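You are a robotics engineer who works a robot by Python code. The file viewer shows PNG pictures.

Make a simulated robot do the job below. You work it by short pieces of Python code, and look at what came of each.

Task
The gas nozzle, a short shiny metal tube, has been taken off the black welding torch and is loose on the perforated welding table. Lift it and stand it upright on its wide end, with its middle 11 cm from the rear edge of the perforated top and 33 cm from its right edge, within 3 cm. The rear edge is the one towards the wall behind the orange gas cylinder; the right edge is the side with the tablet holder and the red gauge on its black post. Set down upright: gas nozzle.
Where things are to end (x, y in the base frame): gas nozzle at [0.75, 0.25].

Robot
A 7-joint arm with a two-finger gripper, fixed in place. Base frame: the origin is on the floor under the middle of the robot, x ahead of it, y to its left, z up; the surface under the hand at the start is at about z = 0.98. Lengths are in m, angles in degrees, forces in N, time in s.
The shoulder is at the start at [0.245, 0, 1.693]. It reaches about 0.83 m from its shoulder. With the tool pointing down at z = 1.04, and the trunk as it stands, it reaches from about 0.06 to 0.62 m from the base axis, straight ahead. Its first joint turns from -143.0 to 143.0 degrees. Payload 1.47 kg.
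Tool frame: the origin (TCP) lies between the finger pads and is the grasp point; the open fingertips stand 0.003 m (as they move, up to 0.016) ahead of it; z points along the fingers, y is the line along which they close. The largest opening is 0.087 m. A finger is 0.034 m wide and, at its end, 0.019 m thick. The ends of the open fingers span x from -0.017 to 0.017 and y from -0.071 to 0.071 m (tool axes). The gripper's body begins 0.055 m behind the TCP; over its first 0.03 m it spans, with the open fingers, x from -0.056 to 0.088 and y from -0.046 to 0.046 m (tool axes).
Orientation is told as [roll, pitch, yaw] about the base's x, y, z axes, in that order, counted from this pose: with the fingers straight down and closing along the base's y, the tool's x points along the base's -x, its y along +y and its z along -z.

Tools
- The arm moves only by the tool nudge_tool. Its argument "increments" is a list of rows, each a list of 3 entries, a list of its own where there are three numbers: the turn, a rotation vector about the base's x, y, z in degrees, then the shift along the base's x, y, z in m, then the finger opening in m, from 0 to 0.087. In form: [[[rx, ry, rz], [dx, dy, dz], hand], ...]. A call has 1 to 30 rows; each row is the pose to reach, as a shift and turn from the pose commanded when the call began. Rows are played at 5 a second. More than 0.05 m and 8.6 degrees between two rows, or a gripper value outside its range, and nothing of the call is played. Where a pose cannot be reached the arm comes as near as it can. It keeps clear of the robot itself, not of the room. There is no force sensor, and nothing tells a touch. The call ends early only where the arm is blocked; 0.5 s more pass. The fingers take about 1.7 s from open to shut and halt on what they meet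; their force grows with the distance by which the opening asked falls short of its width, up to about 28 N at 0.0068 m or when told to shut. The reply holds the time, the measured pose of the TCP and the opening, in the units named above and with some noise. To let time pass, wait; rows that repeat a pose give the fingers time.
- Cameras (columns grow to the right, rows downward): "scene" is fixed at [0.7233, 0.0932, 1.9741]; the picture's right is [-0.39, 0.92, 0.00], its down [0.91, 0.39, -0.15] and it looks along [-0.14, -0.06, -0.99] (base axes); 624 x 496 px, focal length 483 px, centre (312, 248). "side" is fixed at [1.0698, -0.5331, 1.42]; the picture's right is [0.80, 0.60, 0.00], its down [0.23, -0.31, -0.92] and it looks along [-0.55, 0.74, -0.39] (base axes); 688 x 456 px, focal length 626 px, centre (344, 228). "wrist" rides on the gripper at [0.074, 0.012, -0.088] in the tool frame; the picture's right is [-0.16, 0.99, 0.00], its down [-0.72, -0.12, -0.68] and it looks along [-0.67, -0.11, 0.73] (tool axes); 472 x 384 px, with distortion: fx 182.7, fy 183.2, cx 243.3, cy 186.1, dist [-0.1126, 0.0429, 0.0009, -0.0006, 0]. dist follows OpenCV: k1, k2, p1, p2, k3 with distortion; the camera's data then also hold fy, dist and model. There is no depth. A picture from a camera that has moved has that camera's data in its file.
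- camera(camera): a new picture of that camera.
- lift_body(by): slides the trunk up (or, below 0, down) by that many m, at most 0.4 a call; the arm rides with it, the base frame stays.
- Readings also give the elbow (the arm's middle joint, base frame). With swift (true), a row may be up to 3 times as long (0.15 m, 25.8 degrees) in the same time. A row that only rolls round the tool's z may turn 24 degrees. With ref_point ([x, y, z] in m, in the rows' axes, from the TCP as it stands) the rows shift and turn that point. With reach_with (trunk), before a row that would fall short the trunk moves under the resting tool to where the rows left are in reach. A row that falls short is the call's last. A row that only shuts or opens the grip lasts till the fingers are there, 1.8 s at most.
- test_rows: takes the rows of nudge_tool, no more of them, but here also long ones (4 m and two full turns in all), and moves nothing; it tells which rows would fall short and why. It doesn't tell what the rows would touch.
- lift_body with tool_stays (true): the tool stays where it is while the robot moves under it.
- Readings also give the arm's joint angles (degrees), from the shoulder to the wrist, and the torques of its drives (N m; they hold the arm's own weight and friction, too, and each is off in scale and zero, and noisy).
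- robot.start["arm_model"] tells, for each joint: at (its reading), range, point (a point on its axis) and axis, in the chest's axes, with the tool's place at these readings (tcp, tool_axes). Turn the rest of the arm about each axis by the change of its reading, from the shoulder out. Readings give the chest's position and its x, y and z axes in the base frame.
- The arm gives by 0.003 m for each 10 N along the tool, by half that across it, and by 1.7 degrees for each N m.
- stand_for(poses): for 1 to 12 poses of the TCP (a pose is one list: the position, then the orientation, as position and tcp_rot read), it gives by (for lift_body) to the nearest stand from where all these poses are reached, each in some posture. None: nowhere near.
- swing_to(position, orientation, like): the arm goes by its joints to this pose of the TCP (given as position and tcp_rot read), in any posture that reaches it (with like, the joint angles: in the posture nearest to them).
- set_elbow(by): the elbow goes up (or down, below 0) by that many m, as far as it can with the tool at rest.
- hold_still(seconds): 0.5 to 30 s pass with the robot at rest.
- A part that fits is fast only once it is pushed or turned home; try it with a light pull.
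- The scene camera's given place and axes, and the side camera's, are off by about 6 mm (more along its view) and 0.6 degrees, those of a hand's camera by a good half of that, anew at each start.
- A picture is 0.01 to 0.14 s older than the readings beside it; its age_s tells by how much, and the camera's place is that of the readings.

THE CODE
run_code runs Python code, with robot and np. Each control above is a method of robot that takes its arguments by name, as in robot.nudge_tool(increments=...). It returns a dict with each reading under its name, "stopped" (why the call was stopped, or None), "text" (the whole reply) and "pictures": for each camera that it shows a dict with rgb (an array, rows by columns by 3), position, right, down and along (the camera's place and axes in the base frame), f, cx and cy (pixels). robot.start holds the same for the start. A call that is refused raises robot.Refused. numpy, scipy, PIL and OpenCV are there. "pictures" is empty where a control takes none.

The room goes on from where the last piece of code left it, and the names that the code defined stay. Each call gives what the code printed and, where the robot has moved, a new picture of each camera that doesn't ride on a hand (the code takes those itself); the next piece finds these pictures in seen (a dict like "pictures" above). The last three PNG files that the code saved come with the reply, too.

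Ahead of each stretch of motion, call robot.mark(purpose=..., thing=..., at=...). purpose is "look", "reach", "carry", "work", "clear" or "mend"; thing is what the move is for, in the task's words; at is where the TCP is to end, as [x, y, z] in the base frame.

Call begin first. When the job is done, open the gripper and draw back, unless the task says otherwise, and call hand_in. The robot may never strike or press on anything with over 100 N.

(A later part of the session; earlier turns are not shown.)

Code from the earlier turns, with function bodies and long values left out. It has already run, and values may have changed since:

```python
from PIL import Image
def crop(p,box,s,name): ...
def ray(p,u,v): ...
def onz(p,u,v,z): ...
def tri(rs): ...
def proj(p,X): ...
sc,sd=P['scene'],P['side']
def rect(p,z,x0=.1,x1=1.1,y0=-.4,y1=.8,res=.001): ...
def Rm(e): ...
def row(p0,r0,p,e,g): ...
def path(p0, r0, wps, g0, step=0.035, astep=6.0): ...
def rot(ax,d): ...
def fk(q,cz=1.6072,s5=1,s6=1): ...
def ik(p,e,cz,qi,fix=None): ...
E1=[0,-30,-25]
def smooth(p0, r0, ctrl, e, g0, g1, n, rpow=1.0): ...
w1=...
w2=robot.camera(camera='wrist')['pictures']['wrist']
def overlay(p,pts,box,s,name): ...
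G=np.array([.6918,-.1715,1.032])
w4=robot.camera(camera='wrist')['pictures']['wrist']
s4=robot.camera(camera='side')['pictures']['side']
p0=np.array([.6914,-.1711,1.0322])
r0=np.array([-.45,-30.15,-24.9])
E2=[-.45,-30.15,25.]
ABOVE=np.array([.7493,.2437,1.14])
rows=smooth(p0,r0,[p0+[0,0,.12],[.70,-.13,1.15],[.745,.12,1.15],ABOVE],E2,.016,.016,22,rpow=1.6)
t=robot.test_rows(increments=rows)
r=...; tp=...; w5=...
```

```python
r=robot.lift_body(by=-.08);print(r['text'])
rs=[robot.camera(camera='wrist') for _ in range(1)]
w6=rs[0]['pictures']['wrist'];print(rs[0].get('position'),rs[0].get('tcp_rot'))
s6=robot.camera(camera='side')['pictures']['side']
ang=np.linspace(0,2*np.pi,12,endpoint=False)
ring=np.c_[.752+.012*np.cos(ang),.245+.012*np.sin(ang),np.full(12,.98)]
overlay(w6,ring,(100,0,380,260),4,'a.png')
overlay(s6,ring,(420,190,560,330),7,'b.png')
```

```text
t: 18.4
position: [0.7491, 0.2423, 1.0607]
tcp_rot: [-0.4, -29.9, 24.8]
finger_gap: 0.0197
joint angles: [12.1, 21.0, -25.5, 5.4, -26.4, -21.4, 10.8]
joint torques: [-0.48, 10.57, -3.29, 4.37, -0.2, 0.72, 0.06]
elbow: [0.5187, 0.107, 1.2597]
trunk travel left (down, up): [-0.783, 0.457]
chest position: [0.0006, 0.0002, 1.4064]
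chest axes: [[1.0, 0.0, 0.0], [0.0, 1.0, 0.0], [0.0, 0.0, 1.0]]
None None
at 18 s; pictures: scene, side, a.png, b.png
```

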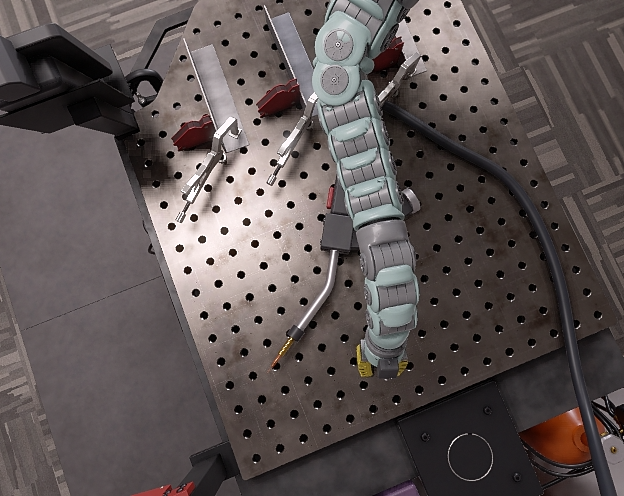

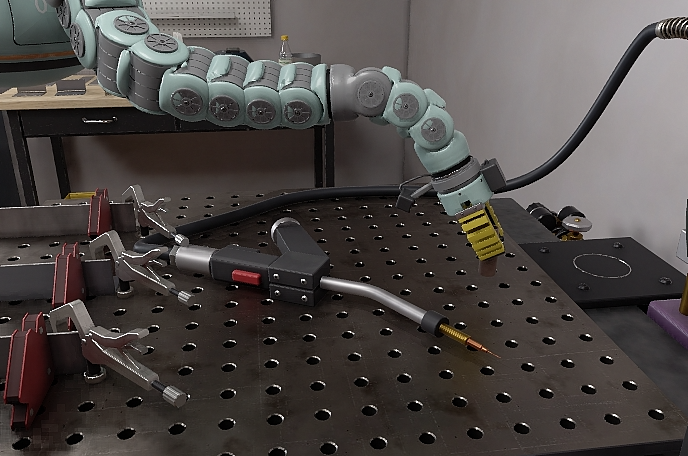

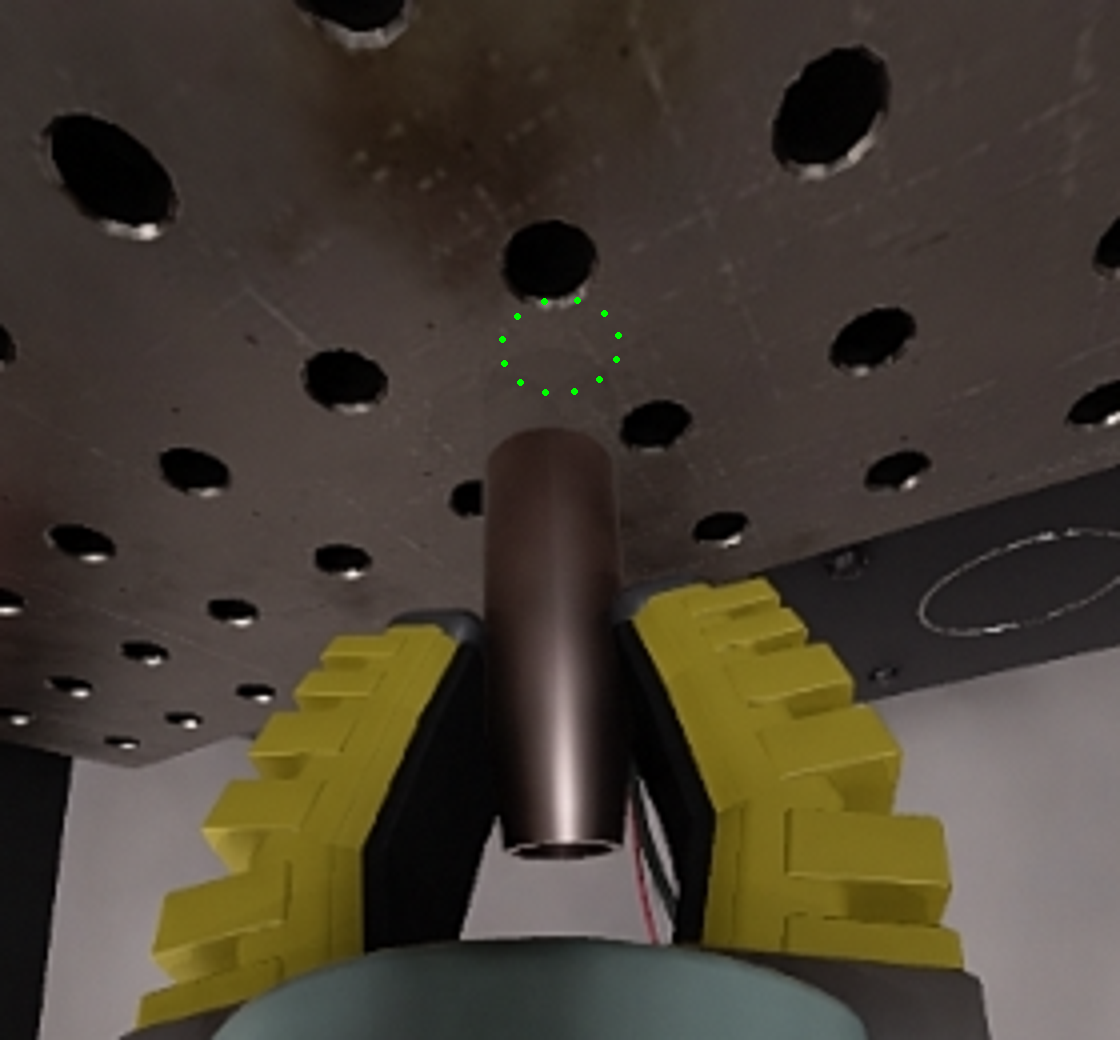

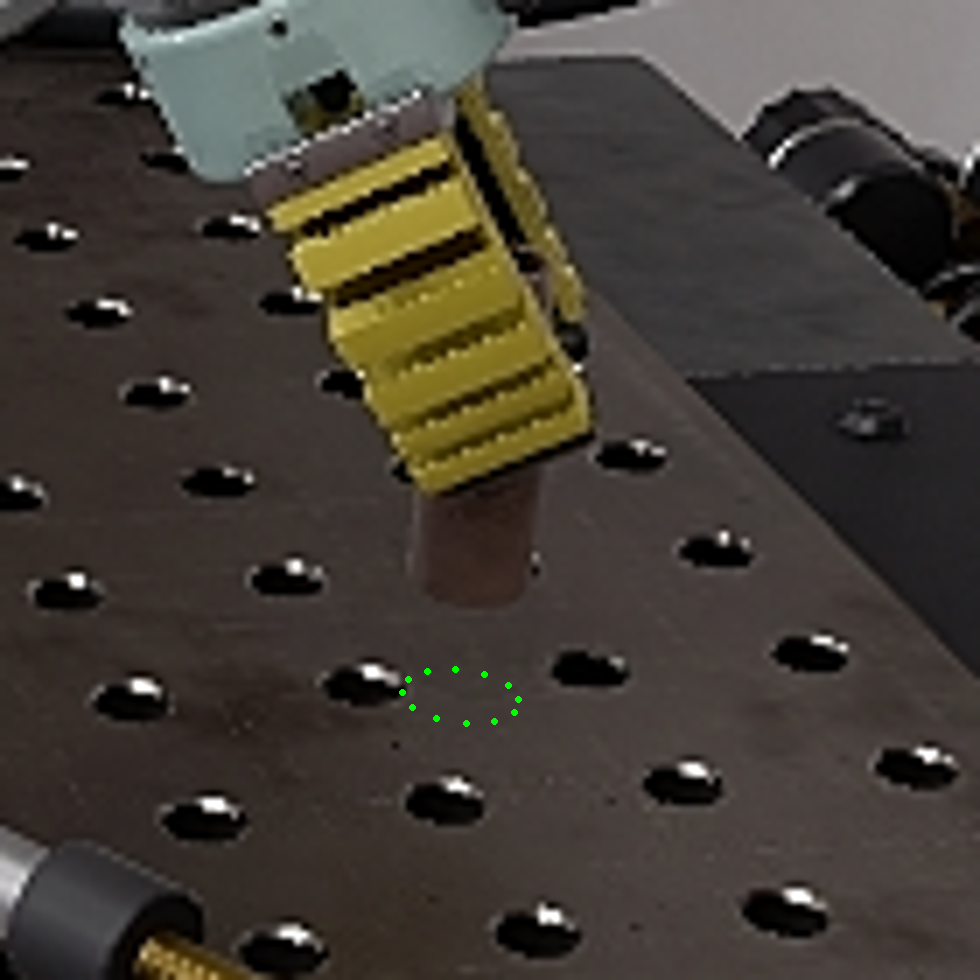

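```python
H=[onz(w6,100+u/4-.5,v/4-.5,.98) for u,v in ((549,263),(345,380),(656,424),(478,499))]
print(np.array(H),np.mean(H,0))
print(np.array([onz(s6,420+u/7-.5,190+v/7-.5,.98) for u,v in ((362,684),(445,800),(590,668),(683,782))]))
print('corner',onz(w6,100+135/4-.5,767/4-.5,.98),onz(w5,100+155/4-.5,60+393/4-.5,.98))
# nozzle in the tool frame, from the wrist picture
tp=np.array(r['position'])
rb=ray(w6,100+563/4-.5,850/4-.5)
print(rb[0]+rb[1]*np.dot(tp-rb[0],rb[1])-tp)
```

```text
[[0.7335 0.2377 0.98  ]
 [0.7686 0.2029 0.98  ]
 [0.768  0.2726 0.98  ]
 [0.8038 0.2369 0.98  ]] [0.7685 0.2375 0.98  ]
[[0.7329 0.2376 0.98  ]
 [0.7682 0.2026 0.98  ]
 [0.7687 0.273  0.98  ]
 [0.8037 0.2381 0.98  ]]
corner [1.0558 0.0935 0.98  ] [1.0571 0.0963 0.98  ]
[ 0.0046 -0.0035  0.0204]
at 18 s; pictures: none, as the robot has not moved
```

```python
rv=-.8*np.array([np.cos(np.radians(25)),np.sin(np.radians(25)),0])
rows=[]
for fxy,dzz in ((.4,-.008),(.8,-.016),(1,-.022),(1,-.026),(1,-.028),(1,-.029)):
    rows.append([[float(a) for a in rv*fxy],[.0058*fxy,.0045*fxy,dzz],.016])
t=robot.test_rows(increments=rows);print(t['text'])
if t['text'].startswith('every'):
    robot.mark(purpose='carry',thing='gas nozzle',at=[.755,.2465,1.032])
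    r=robot.nudge_tool(increments=rows);print(r['text'])
    w7=robot.camera(camera='wrist')['pictures']['wrist']
    s7=robot.camera(camera='side')['pictures']['side']
    ring=np.c_[.758+.012*np.cos(ang),.247+.012*np.sin(ang),np.full(12,.98)]
    overlay(w7,ring,(100,60,380,280),4,'a.png')
    overlay(s7,ring,(420,190,560,330),7,'b.png')
```

```text
every row is in reach
t: 19.9
position: [0.7555, 0.246, 1.0326]
tcp_rot: [-0.8, -30.0, 25.0]
finger_gap: 0.02
joint angles: [4.7, 22.8, -20.2, 2.2, -21.5, -17.7, 13.7]
joint torques: [-0.37, 9.31, -1.43, 1.96, -0.33, 0.09, 0.09]
elbow: [0.5277, 0.1156, 1.254]
joints allow a turn about the tool's z of: [170.0, -190.0]
trunk travel left (down, up): [-0.783, 0.457]
chest position: [0.0007, 0.0002, 1.4064]
chest axes: [[1.0, 0.0, 0.0001], [0.0, 1.0, 0.0], [-0.0001, 0.0, 1.0]]
at 20 s; pictures: scene, side, a.png, b.png
```

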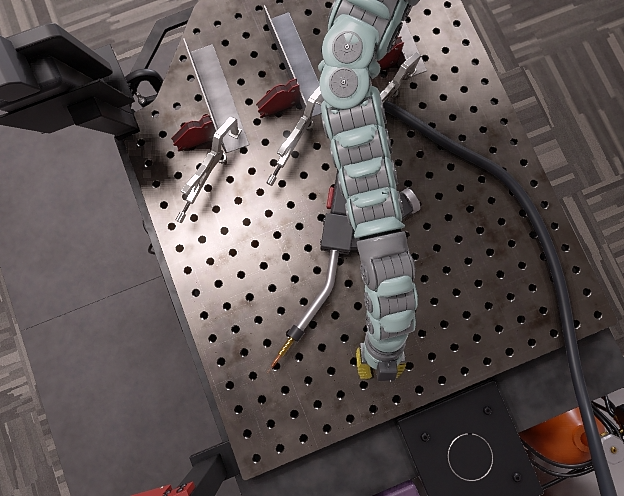

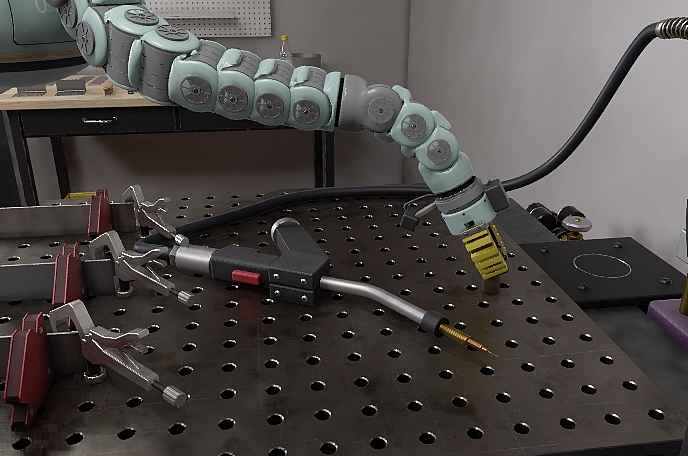

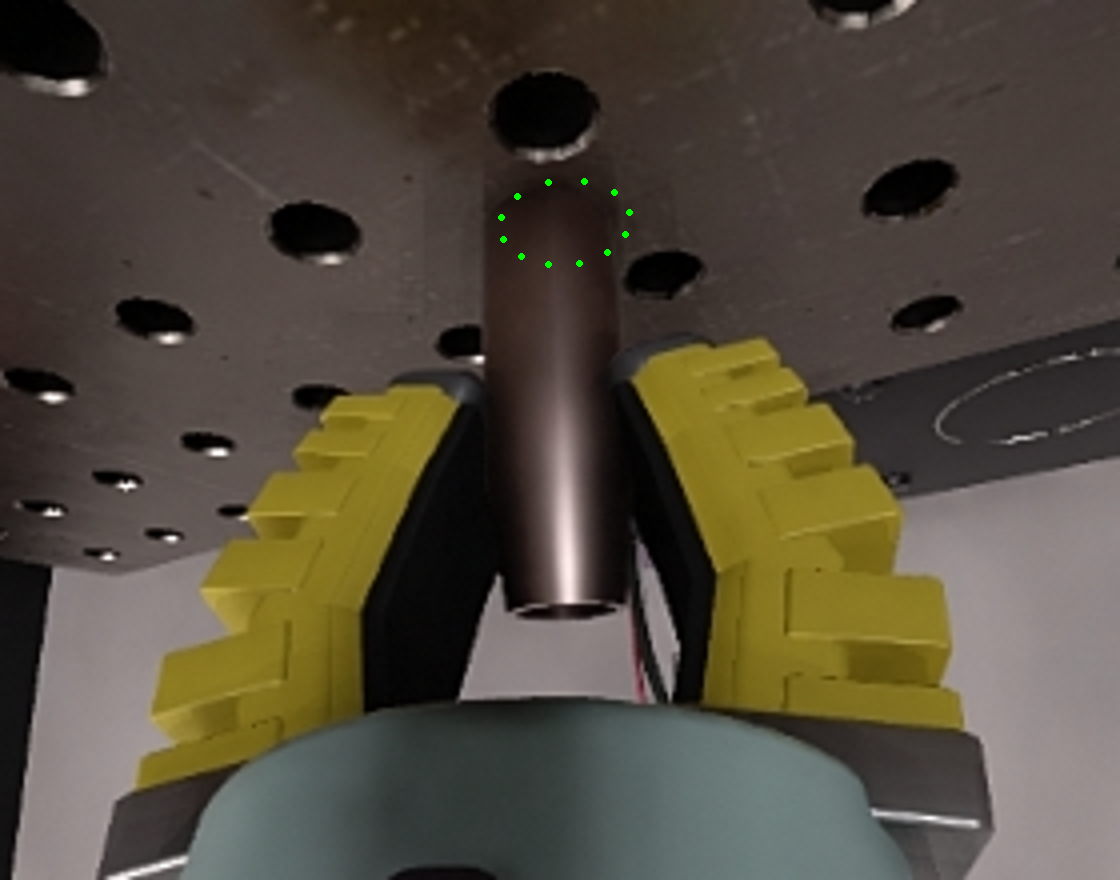

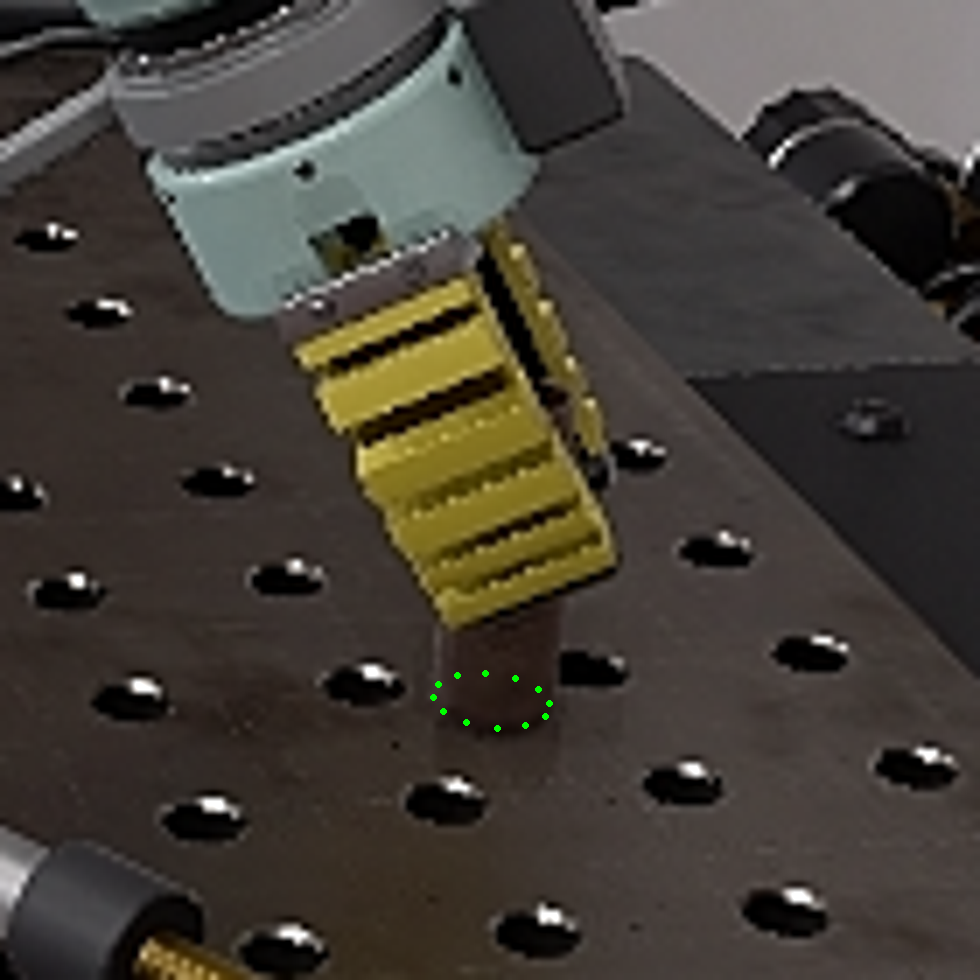

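```python
p0=np.array(r['position']);r0=np.array(r['tcp_rot'])
back=-np.array([np.cos(np.radians(25)),np.sin(np.radians(25)),0])
END=p0+back*.09+[0,0,.14]
rows=[[[0,0,0],[0,0,0],.055]]+smooth(p0,r0,[p0+back*.03+[0,0,.07],END],r0,.055,.08,8)
t=robot.test_rows(increments=rows);print(t['text'])
if t['text'].startswith('every'):
    robot.mark(purpose='clear',thing='gas nozzle',at=[float(a) for a in END])
    r=robot.nudge_tool(increments=rows);print(r['text'])
    w8=robot.camera(camera='wrist')['pictures']['wrist']
    s8=robot.camera(camera='side')['pictures']['side']
    c8=robot.camera(camera='scene')['pictures']['scene']
    ax=np.array([[.758,.247,.98],[.758,.247,1.052]])
    overlay(w8,ax,(140,20,340,200),5,'a.png')
    overlay(s8,ax,(440,210,540,310),9,'b.png')
    overlay(c8,ax,(340,325,420,405),10,'c.png')
```

```text
every row is in reach
t: 23.2
position: [0.673, 0.2077, 1.1701]
tcp_rot: [-0.9, -30.2, 25.0]
finger_gap: 0.0834
joint angles: [-6.8, 14.0, -31.3, 24.7, -56.2, -35.9, -21.3]
joint torques: [-0.02, 10.26, -2.54, 1.61, 0.27, 0.46, 0.03]
elbow: [0.4324, 0.1666, 1.2706]
joints allow a turn about the tool's z of: [190.0, -150.0]
trunk travel left (down, up): [-0.783, 0.457]
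chest position: [0.0008, 0.0006, 1.401]
chest axes: [[1.0, 0.0, 0.0], [0.0, 1.0, 0.0], [0.0, 0.0, 1.0]]
at 23 s; pictures: scene, side, a.png, b.png, c.png
```

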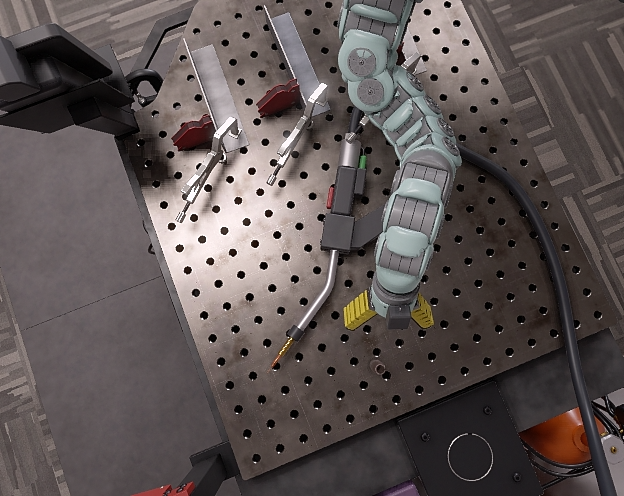

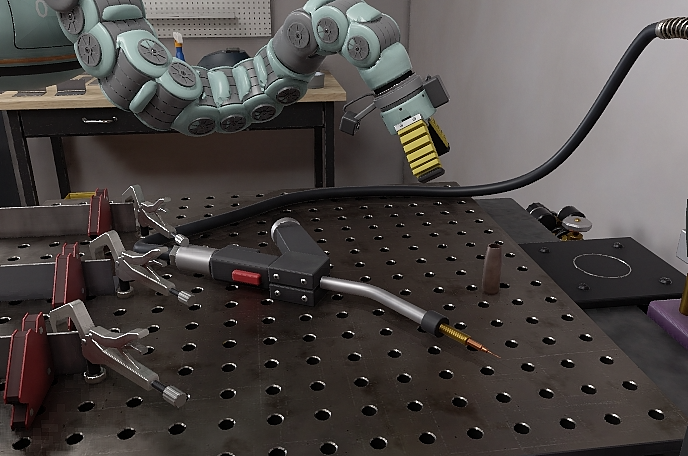

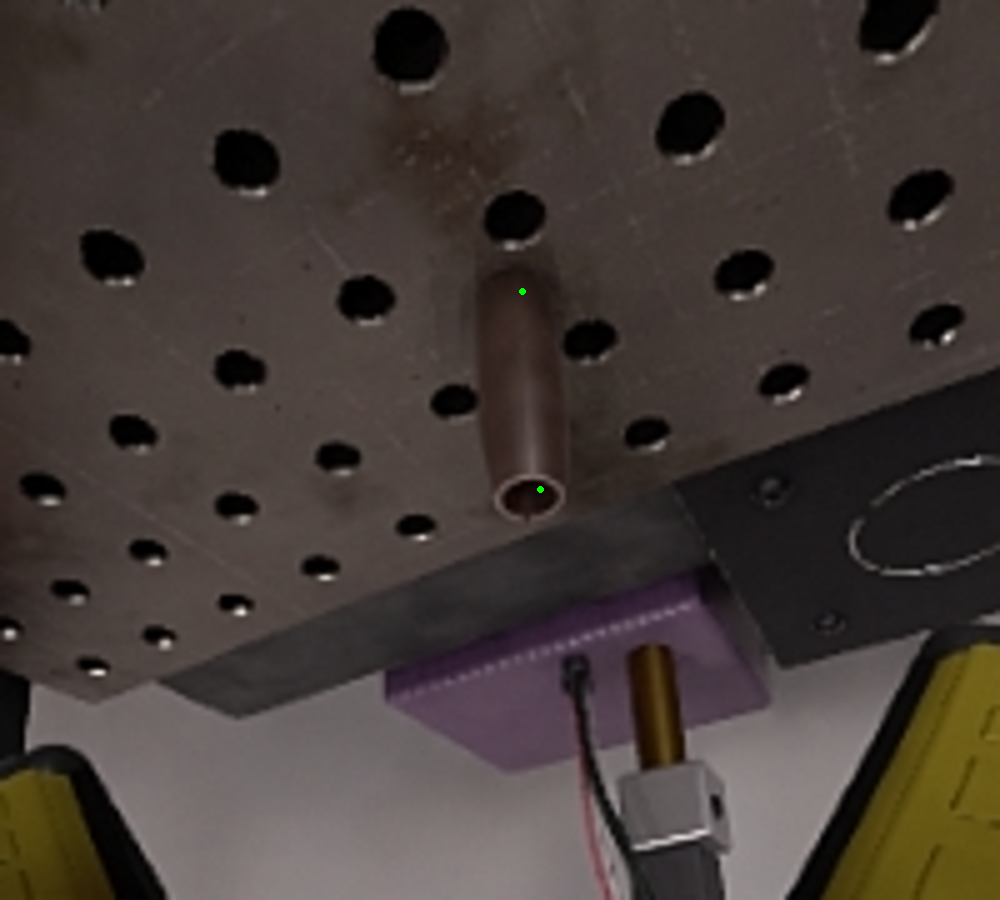

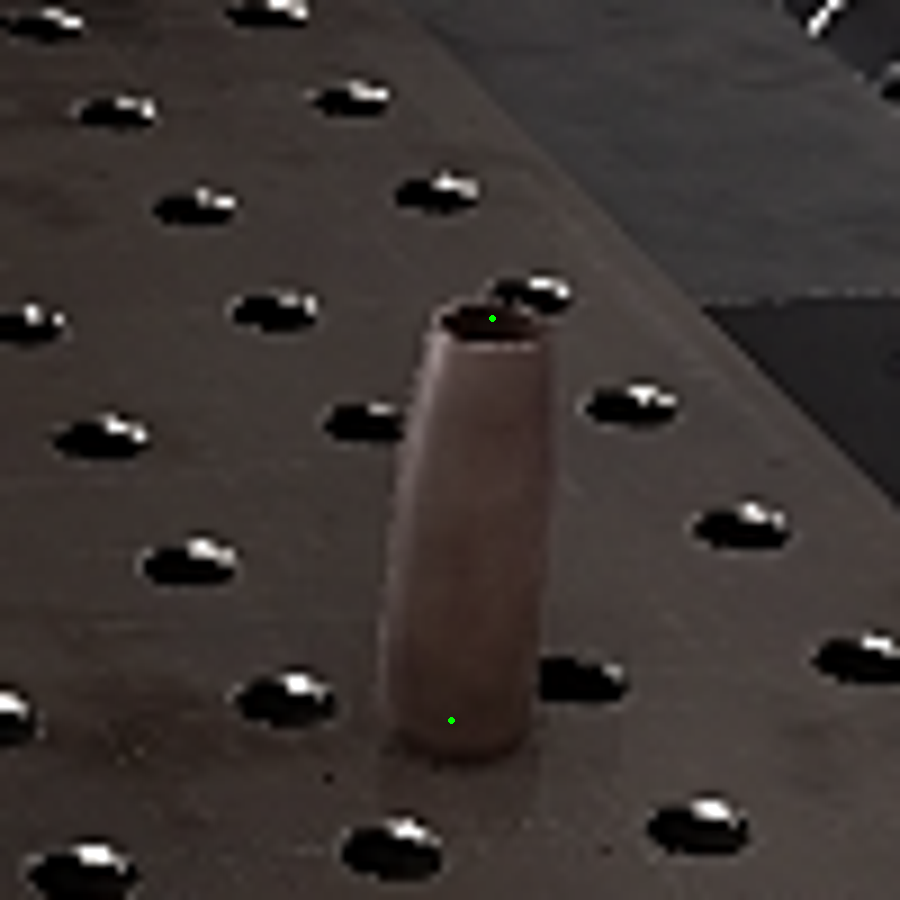

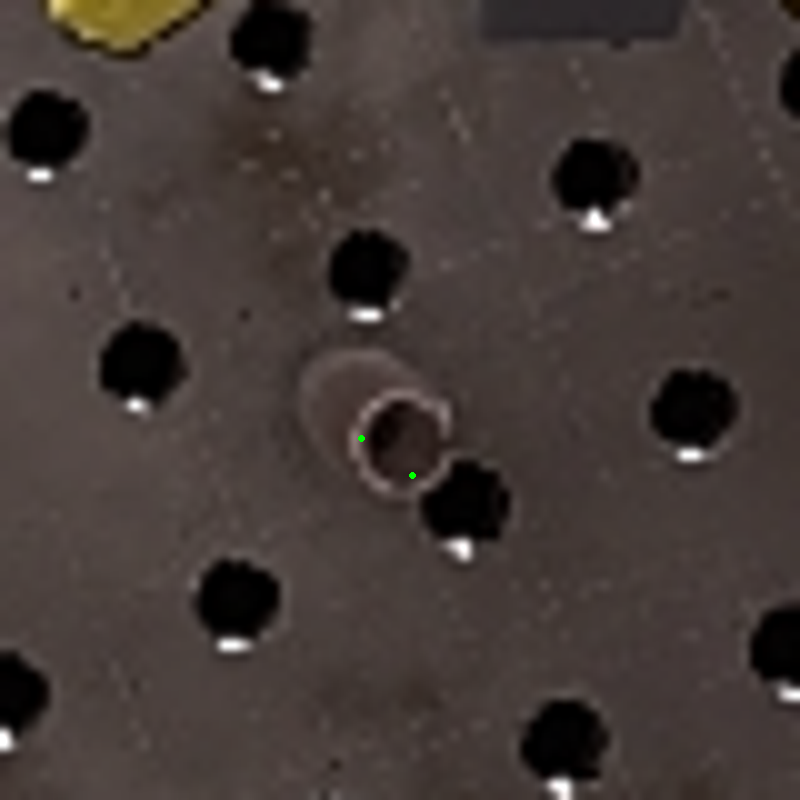

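```python
print('top',tri([ray(w8,140+530/5-.5,20+497/5-.5),ray(s8,440+490/9-.5,210+323/9-.5),ray(c8,379.7,368.7)]))
n=onz(c8,379.7,368.7,1.052)[:2]
c1=onz(c8,245,480,.98)[:2];c2=onz(c8,611,328,.98)[:2];e=onz(c8,131,140,.98)[:2]
def dist(a,b,p):
    d=(b-a)/np.linalg.norm(b-a);return abs(d[0]*(p-a)[1]-d[1]*(p-a)[0])
print('rear',dist(c1,c2,n),'right',dist(c1,e,n))
d=np.abs(np.asarray(s8['rgb'],float)-np.asarray(sd['rgb'],float)).mean(2)
Image.fromarray(np.clip(d*4,0,255).astype(np.uint8)).save('a.png')
```

```text
top (array([0.7565, 0.2434, 1.0538]), [np.float64(0.001767377398816831), np.float64(0.0027260000000219665), np.float64(0.0035383258497815747)])
rear 0.10802007526774773 right 0.3160164303907625
at 23 s; pictures: a.png
```

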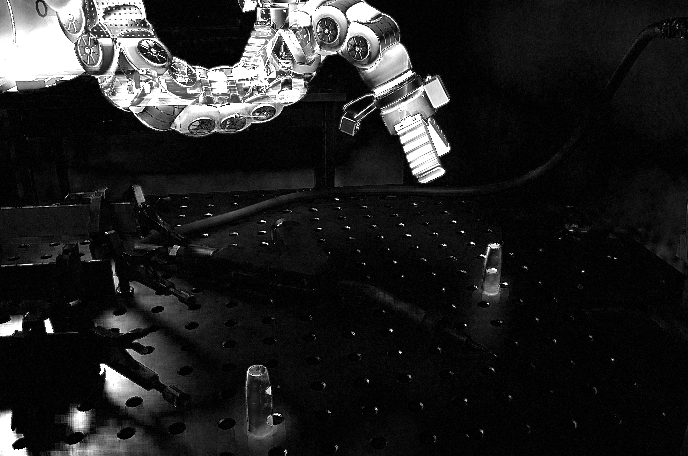

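Request:
hand_in()

```text
Handed in.
```

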